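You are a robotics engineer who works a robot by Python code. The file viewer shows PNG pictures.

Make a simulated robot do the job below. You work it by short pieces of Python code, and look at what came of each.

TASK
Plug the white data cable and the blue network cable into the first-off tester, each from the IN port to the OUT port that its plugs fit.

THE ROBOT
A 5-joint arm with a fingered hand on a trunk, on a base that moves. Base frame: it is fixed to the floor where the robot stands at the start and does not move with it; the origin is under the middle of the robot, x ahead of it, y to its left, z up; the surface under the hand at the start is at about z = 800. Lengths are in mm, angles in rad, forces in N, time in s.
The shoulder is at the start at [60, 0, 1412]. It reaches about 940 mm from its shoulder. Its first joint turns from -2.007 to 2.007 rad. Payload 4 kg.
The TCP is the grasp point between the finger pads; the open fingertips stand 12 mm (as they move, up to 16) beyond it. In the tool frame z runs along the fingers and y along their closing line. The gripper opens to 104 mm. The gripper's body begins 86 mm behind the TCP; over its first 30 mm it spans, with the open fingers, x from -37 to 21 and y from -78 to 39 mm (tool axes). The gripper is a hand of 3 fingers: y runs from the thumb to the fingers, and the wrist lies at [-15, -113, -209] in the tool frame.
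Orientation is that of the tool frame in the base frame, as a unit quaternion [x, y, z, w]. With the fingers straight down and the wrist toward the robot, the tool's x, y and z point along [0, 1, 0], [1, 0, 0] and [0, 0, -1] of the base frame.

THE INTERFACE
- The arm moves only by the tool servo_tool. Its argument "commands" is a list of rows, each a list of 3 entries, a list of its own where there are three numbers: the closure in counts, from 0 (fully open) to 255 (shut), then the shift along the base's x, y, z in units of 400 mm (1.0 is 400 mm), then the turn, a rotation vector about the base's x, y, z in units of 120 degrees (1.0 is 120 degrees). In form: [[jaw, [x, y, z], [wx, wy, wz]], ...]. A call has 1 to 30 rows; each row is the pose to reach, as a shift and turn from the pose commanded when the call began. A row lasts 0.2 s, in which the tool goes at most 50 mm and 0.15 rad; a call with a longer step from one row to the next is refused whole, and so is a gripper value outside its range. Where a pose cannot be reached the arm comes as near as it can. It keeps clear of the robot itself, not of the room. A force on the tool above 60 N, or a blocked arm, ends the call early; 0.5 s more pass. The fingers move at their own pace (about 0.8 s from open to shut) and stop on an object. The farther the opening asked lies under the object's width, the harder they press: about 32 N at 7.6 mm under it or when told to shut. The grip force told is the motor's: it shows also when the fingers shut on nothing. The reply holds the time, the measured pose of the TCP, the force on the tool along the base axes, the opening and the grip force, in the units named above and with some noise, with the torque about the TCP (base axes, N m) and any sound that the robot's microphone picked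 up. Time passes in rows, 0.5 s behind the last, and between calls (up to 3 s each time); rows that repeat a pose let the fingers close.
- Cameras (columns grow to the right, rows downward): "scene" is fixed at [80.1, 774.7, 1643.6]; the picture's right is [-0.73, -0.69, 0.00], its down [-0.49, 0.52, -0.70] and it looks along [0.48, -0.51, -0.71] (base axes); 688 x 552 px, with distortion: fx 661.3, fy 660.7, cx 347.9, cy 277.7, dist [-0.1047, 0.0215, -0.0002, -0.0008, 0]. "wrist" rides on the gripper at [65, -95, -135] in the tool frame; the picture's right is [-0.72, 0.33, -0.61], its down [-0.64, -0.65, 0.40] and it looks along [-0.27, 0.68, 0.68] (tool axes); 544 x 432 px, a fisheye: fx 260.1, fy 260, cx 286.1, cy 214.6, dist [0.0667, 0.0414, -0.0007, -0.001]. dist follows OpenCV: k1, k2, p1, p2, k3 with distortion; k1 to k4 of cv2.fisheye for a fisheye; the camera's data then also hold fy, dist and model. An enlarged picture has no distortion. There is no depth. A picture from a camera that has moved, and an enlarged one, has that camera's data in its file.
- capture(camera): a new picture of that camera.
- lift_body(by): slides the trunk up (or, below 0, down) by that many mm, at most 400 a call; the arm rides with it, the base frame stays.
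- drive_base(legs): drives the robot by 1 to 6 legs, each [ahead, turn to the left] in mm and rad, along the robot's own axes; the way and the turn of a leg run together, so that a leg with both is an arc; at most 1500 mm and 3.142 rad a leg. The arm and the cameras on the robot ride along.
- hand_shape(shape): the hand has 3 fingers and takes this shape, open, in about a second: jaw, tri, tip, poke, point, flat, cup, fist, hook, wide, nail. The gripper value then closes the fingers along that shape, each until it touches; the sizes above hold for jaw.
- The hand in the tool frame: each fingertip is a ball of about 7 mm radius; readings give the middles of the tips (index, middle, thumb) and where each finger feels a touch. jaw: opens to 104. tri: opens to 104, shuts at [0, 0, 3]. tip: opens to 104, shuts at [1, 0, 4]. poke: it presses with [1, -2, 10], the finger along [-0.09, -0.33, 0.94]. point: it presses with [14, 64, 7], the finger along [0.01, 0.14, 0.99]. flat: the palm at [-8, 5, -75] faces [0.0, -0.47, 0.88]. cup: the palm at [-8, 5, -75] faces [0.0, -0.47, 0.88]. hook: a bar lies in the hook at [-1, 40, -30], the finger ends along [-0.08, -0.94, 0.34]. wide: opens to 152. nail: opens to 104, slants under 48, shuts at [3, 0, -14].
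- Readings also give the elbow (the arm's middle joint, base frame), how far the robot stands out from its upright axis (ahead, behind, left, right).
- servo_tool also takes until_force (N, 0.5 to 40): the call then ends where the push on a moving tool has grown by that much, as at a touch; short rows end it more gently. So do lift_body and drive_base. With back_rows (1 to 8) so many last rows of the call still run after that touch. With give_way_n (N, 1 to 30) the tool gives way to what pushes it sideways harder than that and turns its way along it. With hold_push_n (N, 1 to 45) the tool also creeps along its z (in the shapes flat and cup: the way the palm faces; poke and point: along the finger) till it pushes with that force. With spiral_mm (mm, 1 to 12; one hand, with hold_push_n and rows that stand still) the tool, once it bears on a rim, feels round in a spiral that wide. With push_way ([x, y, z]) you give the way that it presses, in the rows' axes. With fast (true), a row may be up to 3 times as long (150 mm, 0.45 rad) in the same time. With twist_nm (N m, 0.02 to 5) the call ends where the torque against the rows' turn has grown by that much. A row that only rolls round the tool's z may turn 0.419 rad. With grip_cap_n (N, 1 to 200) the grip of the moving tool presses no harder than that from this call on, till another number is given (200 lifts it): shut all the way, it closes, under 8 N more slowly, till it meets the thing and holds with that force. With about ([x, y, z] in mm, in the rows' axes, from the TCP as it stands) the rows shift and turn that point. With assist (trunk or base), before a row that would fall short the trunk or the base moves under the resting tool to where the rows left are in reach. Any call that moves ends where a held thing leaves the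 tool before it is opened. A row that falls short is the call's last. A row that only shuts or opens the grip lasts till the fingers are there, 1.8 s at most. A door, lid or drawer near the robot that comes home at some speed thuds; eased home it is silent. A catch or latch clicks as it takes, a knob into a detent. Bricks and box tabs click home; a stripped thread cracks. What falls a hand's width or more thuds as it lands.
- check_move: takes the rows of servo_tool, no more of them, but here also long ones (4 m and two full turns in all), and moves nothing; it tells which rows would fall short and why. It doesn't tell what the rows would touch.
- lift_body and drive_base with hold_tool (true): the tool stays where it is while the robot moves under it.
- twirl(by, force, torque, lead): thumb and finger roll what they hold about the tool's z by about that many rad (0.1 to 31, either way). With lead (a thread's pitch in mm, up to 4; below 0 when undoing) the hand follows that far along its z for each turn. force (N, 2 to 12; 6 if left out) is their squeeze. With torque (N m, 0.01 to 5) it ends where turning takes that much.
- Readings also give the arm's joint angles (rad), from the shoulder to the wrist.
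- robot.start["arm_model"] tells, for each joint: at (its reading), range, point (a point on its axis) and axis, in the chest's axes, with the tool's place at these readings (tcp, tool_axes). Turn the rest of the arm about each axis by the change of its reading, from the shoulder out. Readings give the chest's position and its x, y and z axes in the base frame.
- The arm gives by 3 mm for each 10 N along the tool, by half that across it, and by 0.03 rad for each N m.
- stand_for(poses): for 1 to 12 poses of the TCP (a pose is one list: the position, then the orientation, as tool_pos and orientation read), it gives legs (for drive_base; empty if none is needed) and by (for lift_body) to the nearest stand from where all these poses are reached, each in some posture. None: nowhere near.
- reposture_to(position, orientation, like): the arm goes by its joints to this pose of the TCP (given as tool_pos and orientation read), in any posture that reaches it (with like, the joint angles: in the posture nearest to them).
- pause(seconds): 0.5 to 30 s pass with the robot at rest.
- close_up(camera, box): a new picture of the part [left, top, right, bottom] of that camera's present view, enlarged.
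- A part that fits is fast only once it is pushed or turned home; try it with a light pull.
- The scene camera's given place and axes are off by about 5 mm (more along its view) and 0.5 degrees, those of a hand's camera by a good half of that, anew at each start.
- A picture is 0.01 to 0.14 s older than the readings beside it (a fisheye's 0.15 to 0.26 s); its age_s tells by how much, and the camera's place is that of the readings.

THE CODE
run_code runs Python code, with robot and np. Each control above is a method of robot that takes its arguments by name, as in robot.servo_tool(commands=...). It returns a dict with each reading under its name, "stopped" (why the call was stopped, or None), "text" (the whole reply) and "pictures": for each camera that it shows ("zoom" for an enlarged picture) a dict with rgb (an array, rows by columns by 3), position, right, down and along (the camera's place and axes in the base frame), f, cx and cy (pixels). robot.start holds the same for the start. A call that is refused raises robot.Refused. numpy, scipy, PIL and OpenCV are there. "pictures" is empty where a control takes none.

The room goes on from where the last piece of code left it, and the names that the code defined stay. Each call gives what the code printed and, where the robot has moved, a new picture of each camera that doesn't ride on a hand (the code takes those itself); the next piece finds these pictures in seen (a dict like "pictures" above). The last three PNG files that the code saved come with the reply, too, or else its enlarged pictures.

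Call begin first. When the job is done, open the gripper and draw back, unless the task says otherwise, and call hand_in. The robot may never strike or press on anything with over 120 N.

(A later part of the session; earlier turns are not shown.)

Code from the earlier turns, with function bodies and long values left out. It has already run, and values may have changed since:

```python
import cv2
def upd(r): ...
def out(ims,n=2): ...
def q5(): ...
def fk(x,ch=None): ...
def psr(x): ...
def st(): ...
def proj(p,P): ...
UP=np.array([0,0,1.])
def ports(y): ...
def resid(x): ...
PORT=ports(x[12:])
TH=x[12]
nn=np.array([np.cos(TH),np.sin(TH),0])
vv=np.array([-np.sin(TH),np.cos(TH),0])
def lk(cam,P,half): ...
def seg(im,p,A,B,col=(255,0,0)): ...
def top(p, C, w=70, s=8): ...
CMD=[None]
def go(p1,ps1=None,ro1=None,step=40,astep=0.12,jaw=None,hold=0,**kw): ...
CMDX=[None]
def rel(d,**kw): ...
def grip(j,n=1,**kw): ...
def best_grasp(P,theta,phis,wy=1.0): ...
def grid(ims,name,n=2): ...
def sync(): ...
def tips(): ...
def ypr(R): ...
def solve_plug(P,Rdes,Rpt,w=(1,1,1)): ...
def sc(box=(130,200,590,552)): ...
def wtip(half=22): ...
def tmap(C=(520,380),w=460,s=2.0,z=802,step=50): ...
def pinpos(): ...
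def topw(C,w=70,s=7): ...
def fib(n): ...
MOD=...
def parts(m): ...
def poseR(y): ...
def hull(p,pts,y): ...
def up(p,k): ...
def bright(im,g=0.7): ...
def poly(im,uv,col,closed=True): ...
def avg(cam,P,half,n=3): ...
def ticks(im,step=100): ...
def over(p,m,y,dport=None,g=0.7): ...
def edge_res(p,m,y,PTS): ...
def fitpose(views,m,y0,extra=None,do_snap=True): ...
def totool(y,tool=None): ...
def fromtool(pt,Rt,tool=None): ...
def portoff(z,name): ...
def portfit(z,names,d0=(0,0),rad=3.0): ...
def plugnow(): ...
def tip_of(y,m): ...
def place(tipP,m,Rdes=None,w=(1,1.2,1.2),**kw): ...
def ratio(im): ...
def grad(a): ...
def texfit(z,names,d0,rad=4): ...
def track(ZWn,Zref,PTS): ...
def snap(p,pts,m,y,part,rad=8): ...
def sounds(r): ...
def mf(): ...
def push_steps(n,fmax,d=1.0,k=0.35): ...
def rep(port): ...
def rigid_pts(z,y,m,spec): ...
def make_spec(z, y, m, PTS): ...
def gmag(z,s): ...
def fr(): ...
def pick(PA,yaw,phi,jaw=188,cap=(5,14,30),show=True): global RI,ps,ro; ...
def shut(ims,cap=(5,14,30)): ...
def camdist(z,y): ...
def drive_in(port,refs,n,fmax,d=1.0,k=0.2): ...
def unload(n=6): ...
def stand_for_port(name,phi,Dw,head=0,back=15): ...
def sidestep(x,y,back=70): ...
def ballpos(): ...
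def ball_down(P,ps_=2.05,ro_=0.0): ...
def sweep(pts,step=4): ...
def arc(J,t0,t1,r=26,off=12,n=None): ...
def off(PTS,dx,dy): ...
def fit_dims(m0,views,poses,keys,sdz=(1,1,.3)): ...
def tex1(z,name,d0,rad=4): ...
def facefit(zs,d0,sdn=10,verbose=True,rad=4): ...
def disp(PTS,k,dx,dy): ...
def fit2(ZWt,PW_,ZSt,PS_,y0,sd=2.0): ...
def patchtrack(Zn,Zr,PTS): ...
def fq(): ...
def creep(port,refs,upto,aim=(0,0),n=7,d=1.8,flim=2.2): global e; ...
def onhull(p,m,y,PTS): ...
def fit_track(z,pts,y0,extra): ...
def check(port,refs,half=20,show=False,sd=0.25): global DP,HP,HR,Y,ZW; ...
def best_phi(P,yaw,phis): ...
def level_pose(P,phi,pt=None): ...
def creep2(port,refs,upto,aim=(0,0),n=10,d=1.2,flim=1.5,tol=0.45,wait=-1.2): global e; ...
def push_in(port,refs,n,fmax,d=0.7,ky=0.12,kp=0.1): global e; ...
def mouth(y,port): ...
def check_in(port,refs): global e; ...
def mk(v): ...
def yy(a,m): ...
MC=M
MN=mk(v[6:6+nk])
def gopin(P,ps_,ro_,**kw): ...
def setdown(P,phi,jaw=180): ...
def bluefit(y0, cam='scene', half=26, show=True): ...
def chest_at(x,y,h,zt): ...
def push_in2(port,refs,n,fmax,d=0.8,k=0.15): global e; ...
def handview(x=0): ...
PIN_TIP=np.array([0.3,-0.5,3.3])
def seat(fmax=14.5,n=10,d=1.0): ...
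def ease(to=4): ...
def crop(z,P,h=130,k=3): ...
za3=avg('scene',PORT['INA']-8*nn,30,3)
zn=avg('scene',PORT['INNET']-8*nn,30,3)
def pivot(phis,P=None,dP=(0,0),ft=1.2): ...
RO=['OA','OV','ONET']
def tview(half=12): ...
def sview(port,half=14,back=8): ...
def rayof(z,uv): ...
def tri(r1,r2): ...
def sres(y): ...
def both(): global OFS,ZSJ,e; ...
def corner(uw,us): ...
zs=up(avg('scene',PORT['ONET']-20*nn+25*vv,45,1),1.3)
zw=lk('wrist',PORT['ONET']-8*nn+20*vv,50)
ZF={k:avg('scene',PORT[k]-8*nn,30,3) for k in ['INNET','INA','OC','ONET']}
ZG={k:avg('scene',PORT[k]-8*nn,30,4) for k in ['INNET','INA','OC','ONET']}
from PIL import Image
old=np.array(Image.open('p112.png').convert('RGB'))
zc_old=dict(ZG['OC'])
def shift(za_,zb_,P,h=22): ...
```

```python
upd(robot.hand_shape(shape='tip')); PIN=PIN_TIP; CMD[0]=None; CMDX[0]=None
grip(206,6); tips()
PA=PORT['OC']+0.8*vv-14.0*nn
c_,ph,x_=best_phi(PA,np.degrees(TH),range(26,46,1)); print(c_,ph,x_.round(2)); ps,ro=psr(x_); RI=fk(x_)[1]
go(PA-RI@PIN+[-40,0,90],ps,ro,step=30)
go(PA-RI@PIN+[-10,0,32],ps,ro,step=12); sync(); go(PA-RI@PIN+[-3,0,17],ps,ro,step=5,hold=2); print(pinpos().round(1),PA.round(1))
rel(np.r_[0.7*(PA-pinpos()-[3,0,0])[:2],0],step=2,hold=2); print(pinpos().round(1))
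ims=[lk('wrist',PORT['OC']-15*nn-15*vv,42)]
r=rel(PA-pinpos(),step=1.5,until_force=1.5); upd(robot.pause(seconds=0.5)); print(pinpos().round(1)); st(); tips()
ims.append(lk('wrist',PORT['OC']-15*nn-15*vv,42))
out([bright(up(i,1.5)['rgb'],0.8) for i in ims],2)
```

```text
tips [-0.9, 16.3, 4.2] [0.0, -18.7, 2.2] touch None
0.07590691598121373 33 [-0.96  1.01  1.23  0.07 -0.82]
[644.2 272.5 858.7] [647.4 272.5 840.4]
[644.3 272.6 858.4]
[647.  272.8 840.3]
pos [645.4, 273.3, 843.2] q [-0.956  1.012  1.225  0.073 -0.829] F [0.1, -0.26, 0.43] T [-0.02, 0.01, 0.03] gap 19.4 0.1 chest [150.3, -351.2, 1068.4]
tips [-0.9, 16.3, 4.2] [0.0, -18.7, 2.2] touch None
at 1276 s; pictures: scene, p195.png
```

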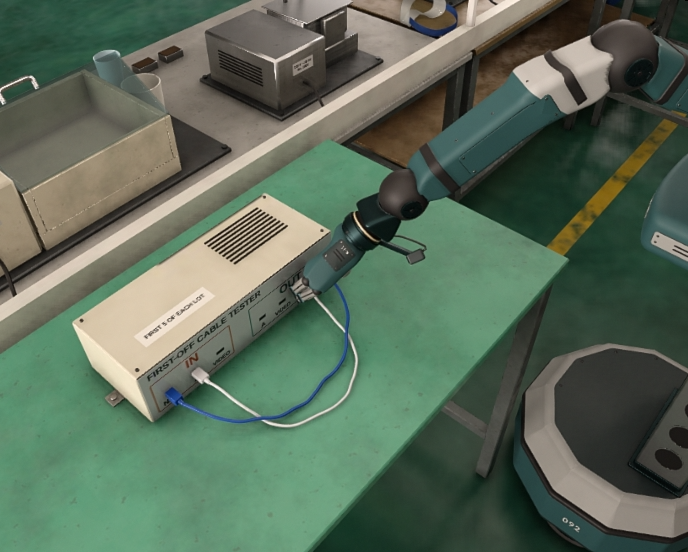

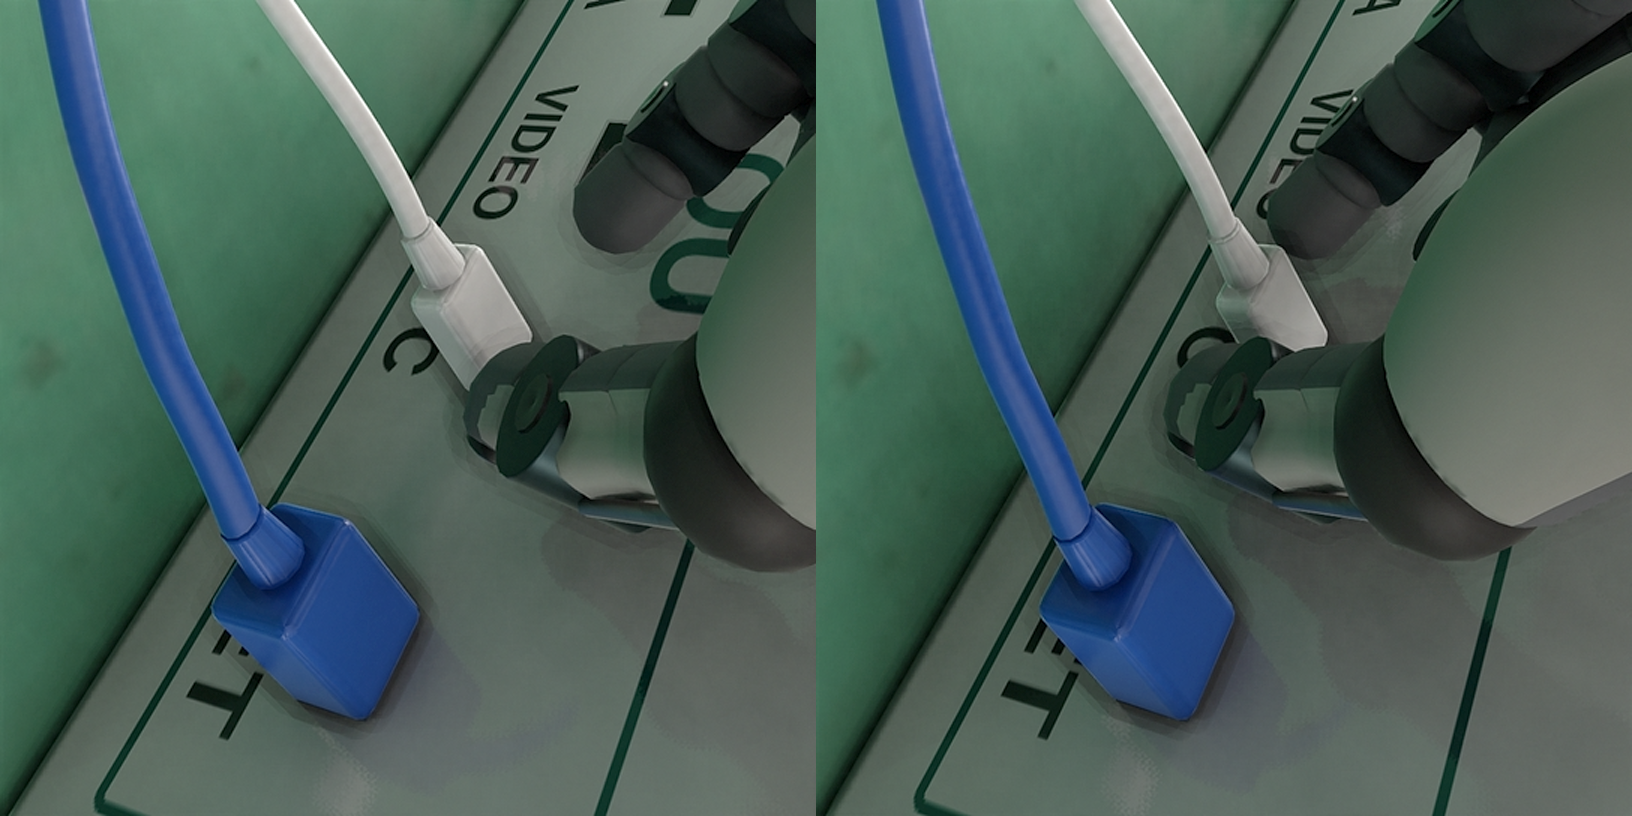

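```python
r=grip(255,3,grip_cap_n=4); F=fr(); tips()
if abs(F@vv)>1.2: rel(np.clip(0.3*(F@vv),-1,1)*vv,step=1); F=fr()
r=grip(255,2,grip_cap_n=14); F=fr()
r=grip(255,2,grip_cap_n=26); F=fr(); tips()
ims=[lk('wrist',PORT['OC']-15*nn,28)]
seat(12.5); ims.append(lk('wrist',PORT['OC']-15*nn,28))
ease(4)
out([bright(up(i,1.5)['rgb'],0.8) for i in ims],2)
```

```text
F along 0.4 left -1.1 up 0.3 pos [645.5, 272.9, 843.4] grip 7.9 4.0 [1.1, 10.0, 3.8] [0.3, -12.6, 3.1]
tips [1.1, 10.0, 3.8] [0.3, -12.6, 3.1] touch [[0.9, 6.0, 3.5], None, [0.7, -7.2, 2.7]]
F along -0.1 left -1.6 up 0.3 pos [645.6, 272.9, 843.4] grip 6.8 14.0 [0.3, 10.0, 4.5] [0.1, -11.5, 2.9]
F along -0.5 left -1.8 up 0.1 pos [645.0, 272.5, 843.5] grip 5.9 26.3 [1.2, 9.4, 4.7] [0.3, -10.2, 2.6]
tips [1.2, 9.4, 4.7] [0.3, -10.2, 2.6] touch [[0.5, 5.6, 4.1], None, [-0.6, -7.0, 2.5]]
F along 0.8 left -1.8 up 0.5 [645.2, 272.6, 843.5] 25.6 [[1.1, 6.2, 4.0], None, [-0.3, -6.4, 3.6]] []
F along 3.0 left -0.6 up 0.6 [645.5, 272.5, 843.5] 25.8 [[0.5, 5.9, 4.1], None, [0.1, -7.2, 2.7]] []
F along 3.0 left -2.5 up 1.0 [645.4, 272.8, 843.2] 26.1 [[0.5, 5.9, 4.3], None, [0.3, -7.1, 2.8]] []
F along 5.1 left -1.9 up 0.5 [647.0, 274.0, 844.5] 25.6 [[1.4, 6.0, 3.7], None, [1.1, -6.8, 3.7]] []
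F along 7.5 left -0.5 up 0.1 [647.4, 273.9, 844.7] 26.0 [[0.4, 6.0, 3.8], None, [1.5, -6.2, 3.6]] []
F along 10.7 left -1.0 up 0.4 [648.1, 272.3, 844.2] 25.9 [[1.4, 6.2, 4.1], None, [1.1, -6.2, 3.0]] []
F along 11.0 left -1.0 up 0.4 [648.1, 272.3, 844.3] 26.6 [[0.4, 5.7, 4.8], None, [1.4, -6.6, 3.1]] []
F along 13.4 left -1.2 up -0.3 [648.5, 272.3, 844.5] 25.9 [[1.0, 5.7, 4.1], None, [0.9, -7.4, 3.2]] []
F along 10.0 left 0.2 up 0.3 pos [646.9, 272.6, 844.1] grip 5.9 25.9 [1.2, 9.4, 4.7] [0.2, -10.7, 3.4]
F along 9.4 left 0.4 up -0.4 pos [646.9, 272.5, 844.3] grip 5.9 25.6 [1.2, 9.4, 4.7] [0.2, -10.7, 3.4]
F along 6.1 left 0.4 up -0.1 pos [646.6, 272.6, 844.3] grip 5.9 26.3 [1.2, 9.4, 4.7] [0.2, -10.7, 3.4]
F along 4.3 left -0.4 up -1.5 pos [646.4, 272.7, 844.6] grip 5.9 26.2 [1.2, 9.4, 4.7] [0.2, -10.7, 3.4]
F along 3.9 left 2.1 up 0.1 pos [646.4, 272.3, 844.5] grip 6.0 25.8 [1.2, 9.4, 4.7] [0.2, -10.7, 3.4]
F along 2.3 left 1.0 up 0.1 pos [646.0, 271.8, 843.9] grip 6.0 26.2 [1.2, 9.4, 4.7] [0.2, -10.7, 3.4]
at 1306 s; pictures: scene, p196.png
```

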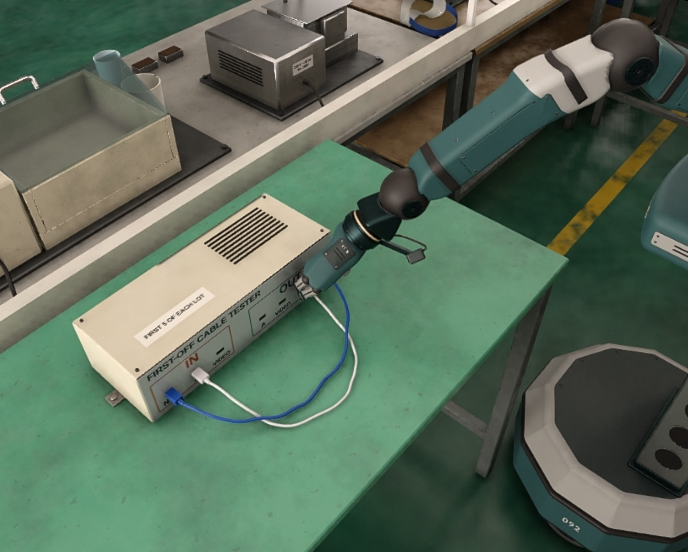

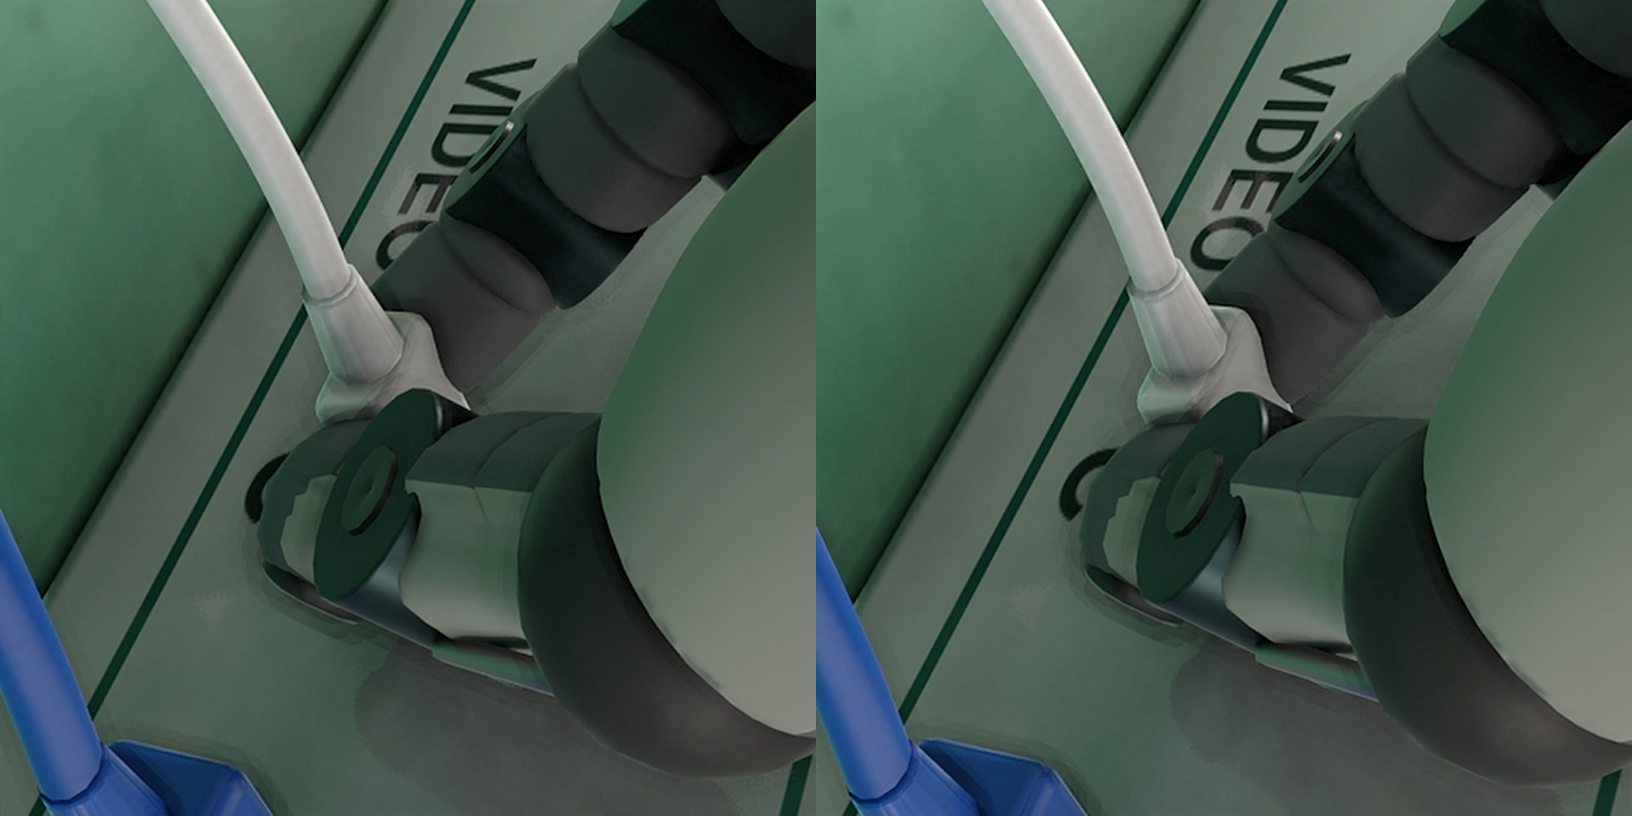

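```python
r=grip(204,3); st(); tips()
r=rel(-2*nn+14*UP,step=3,hold=1); tips(); r=rel(-10*nn+24*UP,step=6); r=rel(-35*nn+60*UP,step=20)
r=rel([-90,-150,100],step=30,hold=1)
upd(robot.hand_shape(shape='jaw')); grip(0,2,grip_cap_n=200)
upd(robot.pause(seconds=15)); st()
ZH={k:avg('scene',PORT[k]-8*nn,30,4) for k in ['INNET','INA','OC','ONET']}
for k,zo,m in [('INNET',zn,MN),('INA',za3,MOD['A']),('OC',zc_old,MC),('ONET',ZF['ONET'],MN)]:
    print(k,'(out,left) mm at front corners:',[shift(zo,ZH[k],PORT[k]-1*nn+s*(m['W']/2-1)*vv+(m['H']/2)*UP).tolist() for s in (1,-1)])
out([ZH[k]['rgb'] for k in ZH],2)
out([up(avg('scene',np.array([610,390,830.]),190,2),1.8)['rgb']],1)
```

```text
pos [646.5, 271.2, 843.4] q [-0.953  1.007  1.234  0.061 -0.822] F [-0.88, 0.25, 0.15] T [0.03, 0.03, 0.04] gap 22.2 0.1 chest [150.4, -351.5, 1068.6]
tips [0.9, 17.8, 4.6] [0.0, -19.7, 2.6] touch None
tips [0.9, 17.8, 4.6] [0.0, -19.7, 2.6] touch None
pos [513.3, 117.8, 1042.2] q [-1.     0.168  2.012  0.126 -0.827] F [0.01, -0.02, 0.02] T [0.01, -0.04, 0.01] gap 98.1 0.2 chest [150.4, -351.6, 1068.6]
INNET (out,left) mm at front corners: [[0.03, -0.21], [0.07, -0.18]]
INA (out,left) mm at front corners: [[-0.08, -0.1], [0.13, -0.03]]
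OC (out,left) mm at front corners: [[0.18, 0.32], [-0.14, 0.12]]
ONET (out,left) mm at front corners: [[-0.04, -0.02], [-0.03, -0.01]]
at 1334 s; pictures: scene, p197.png, p198.png
```

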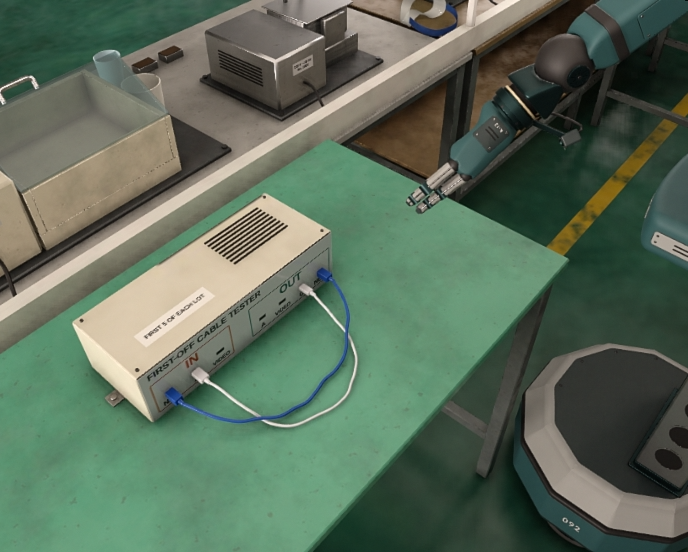

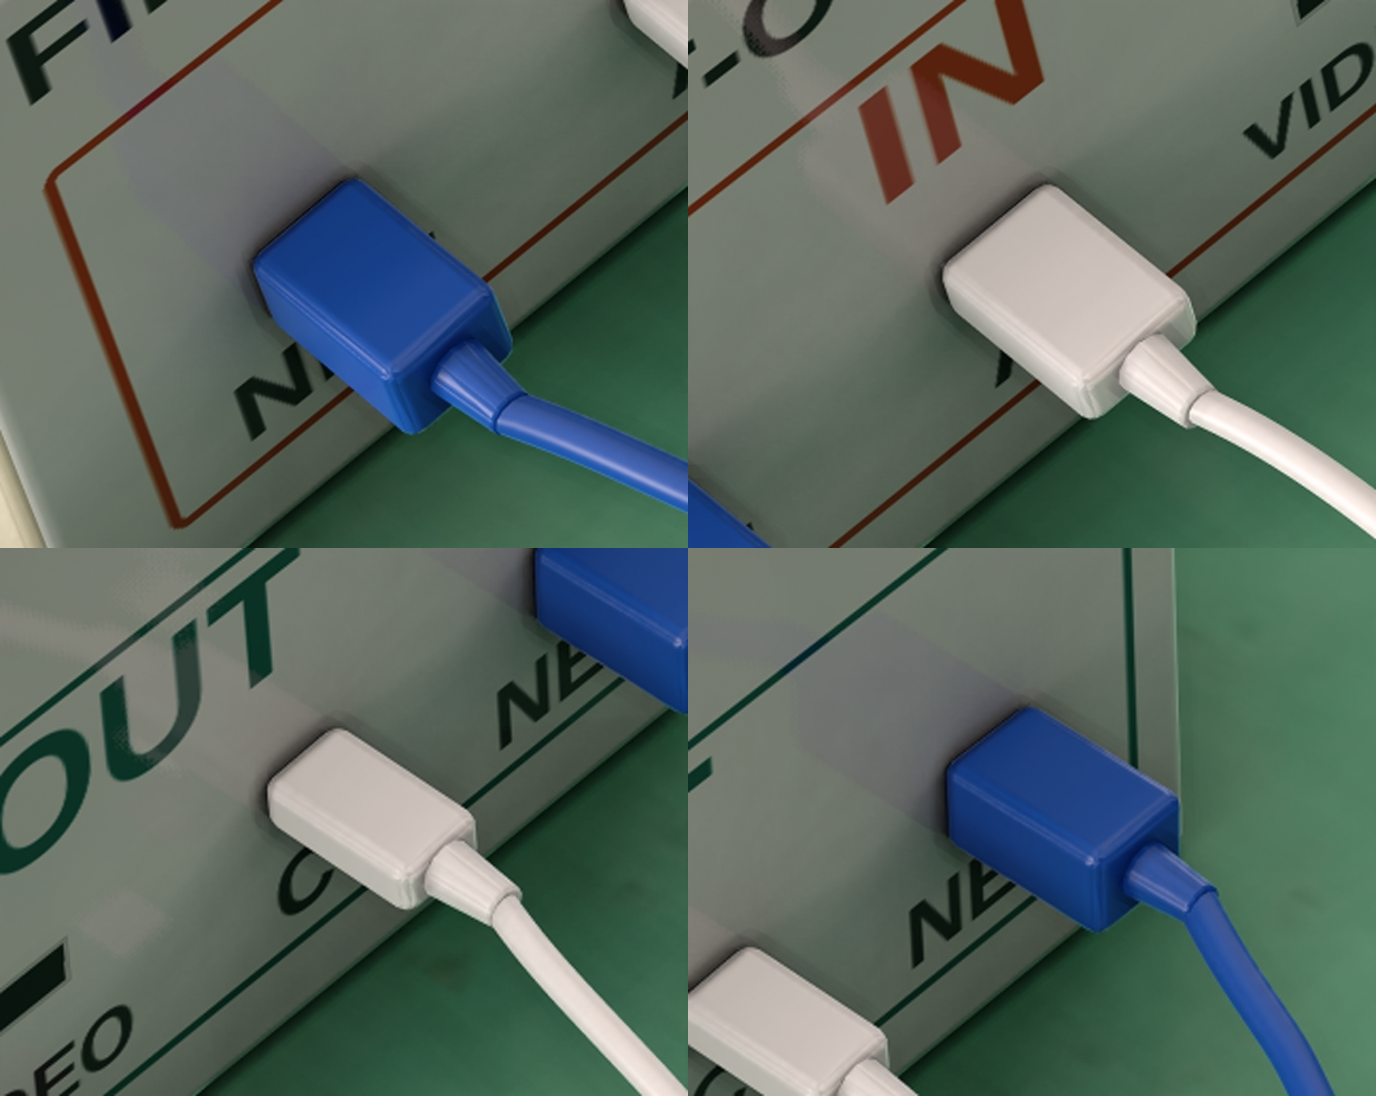

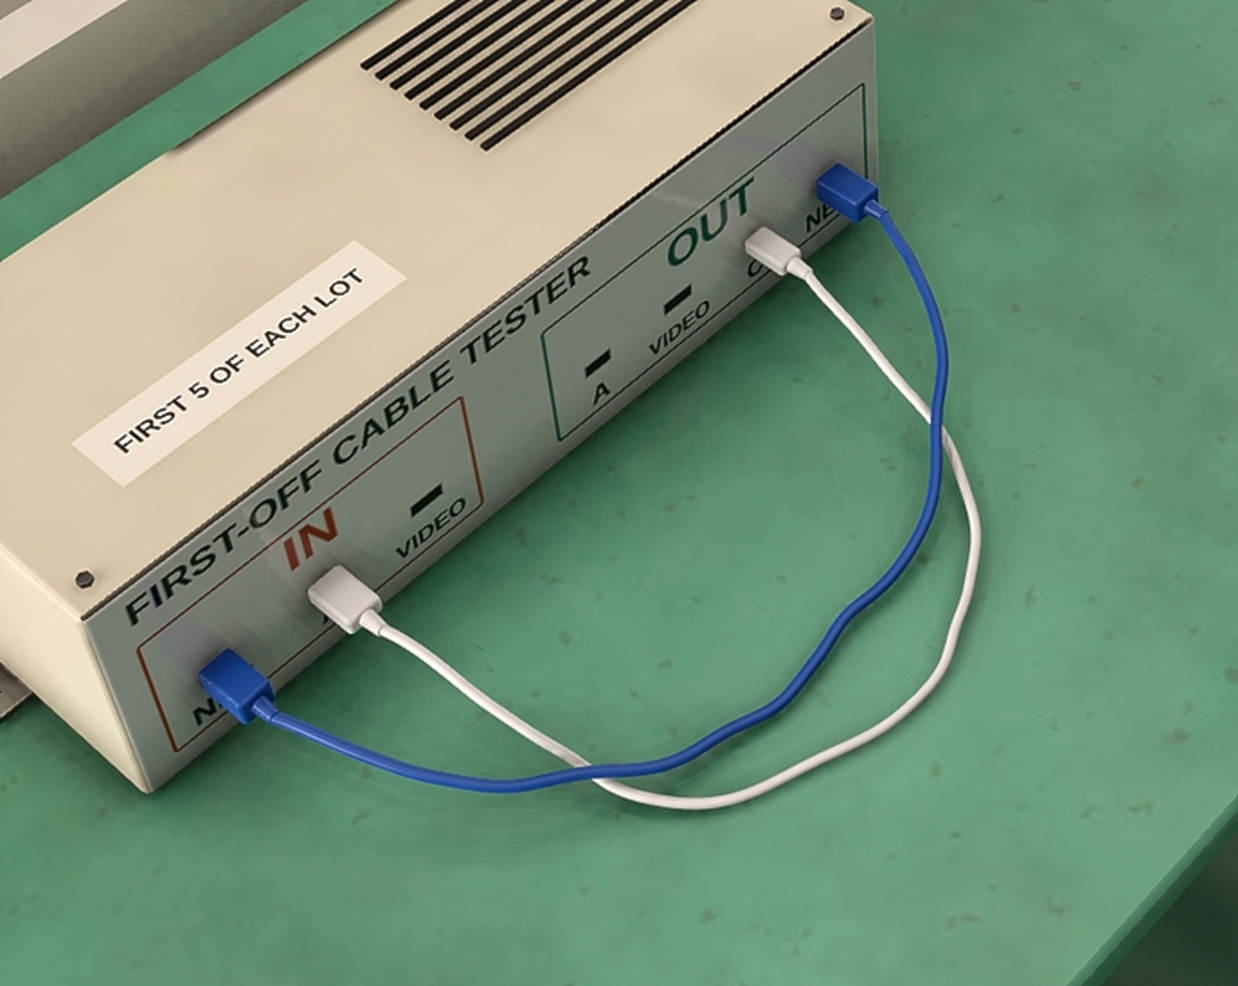

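Request:
hand_in()

```text
Handed in.
```

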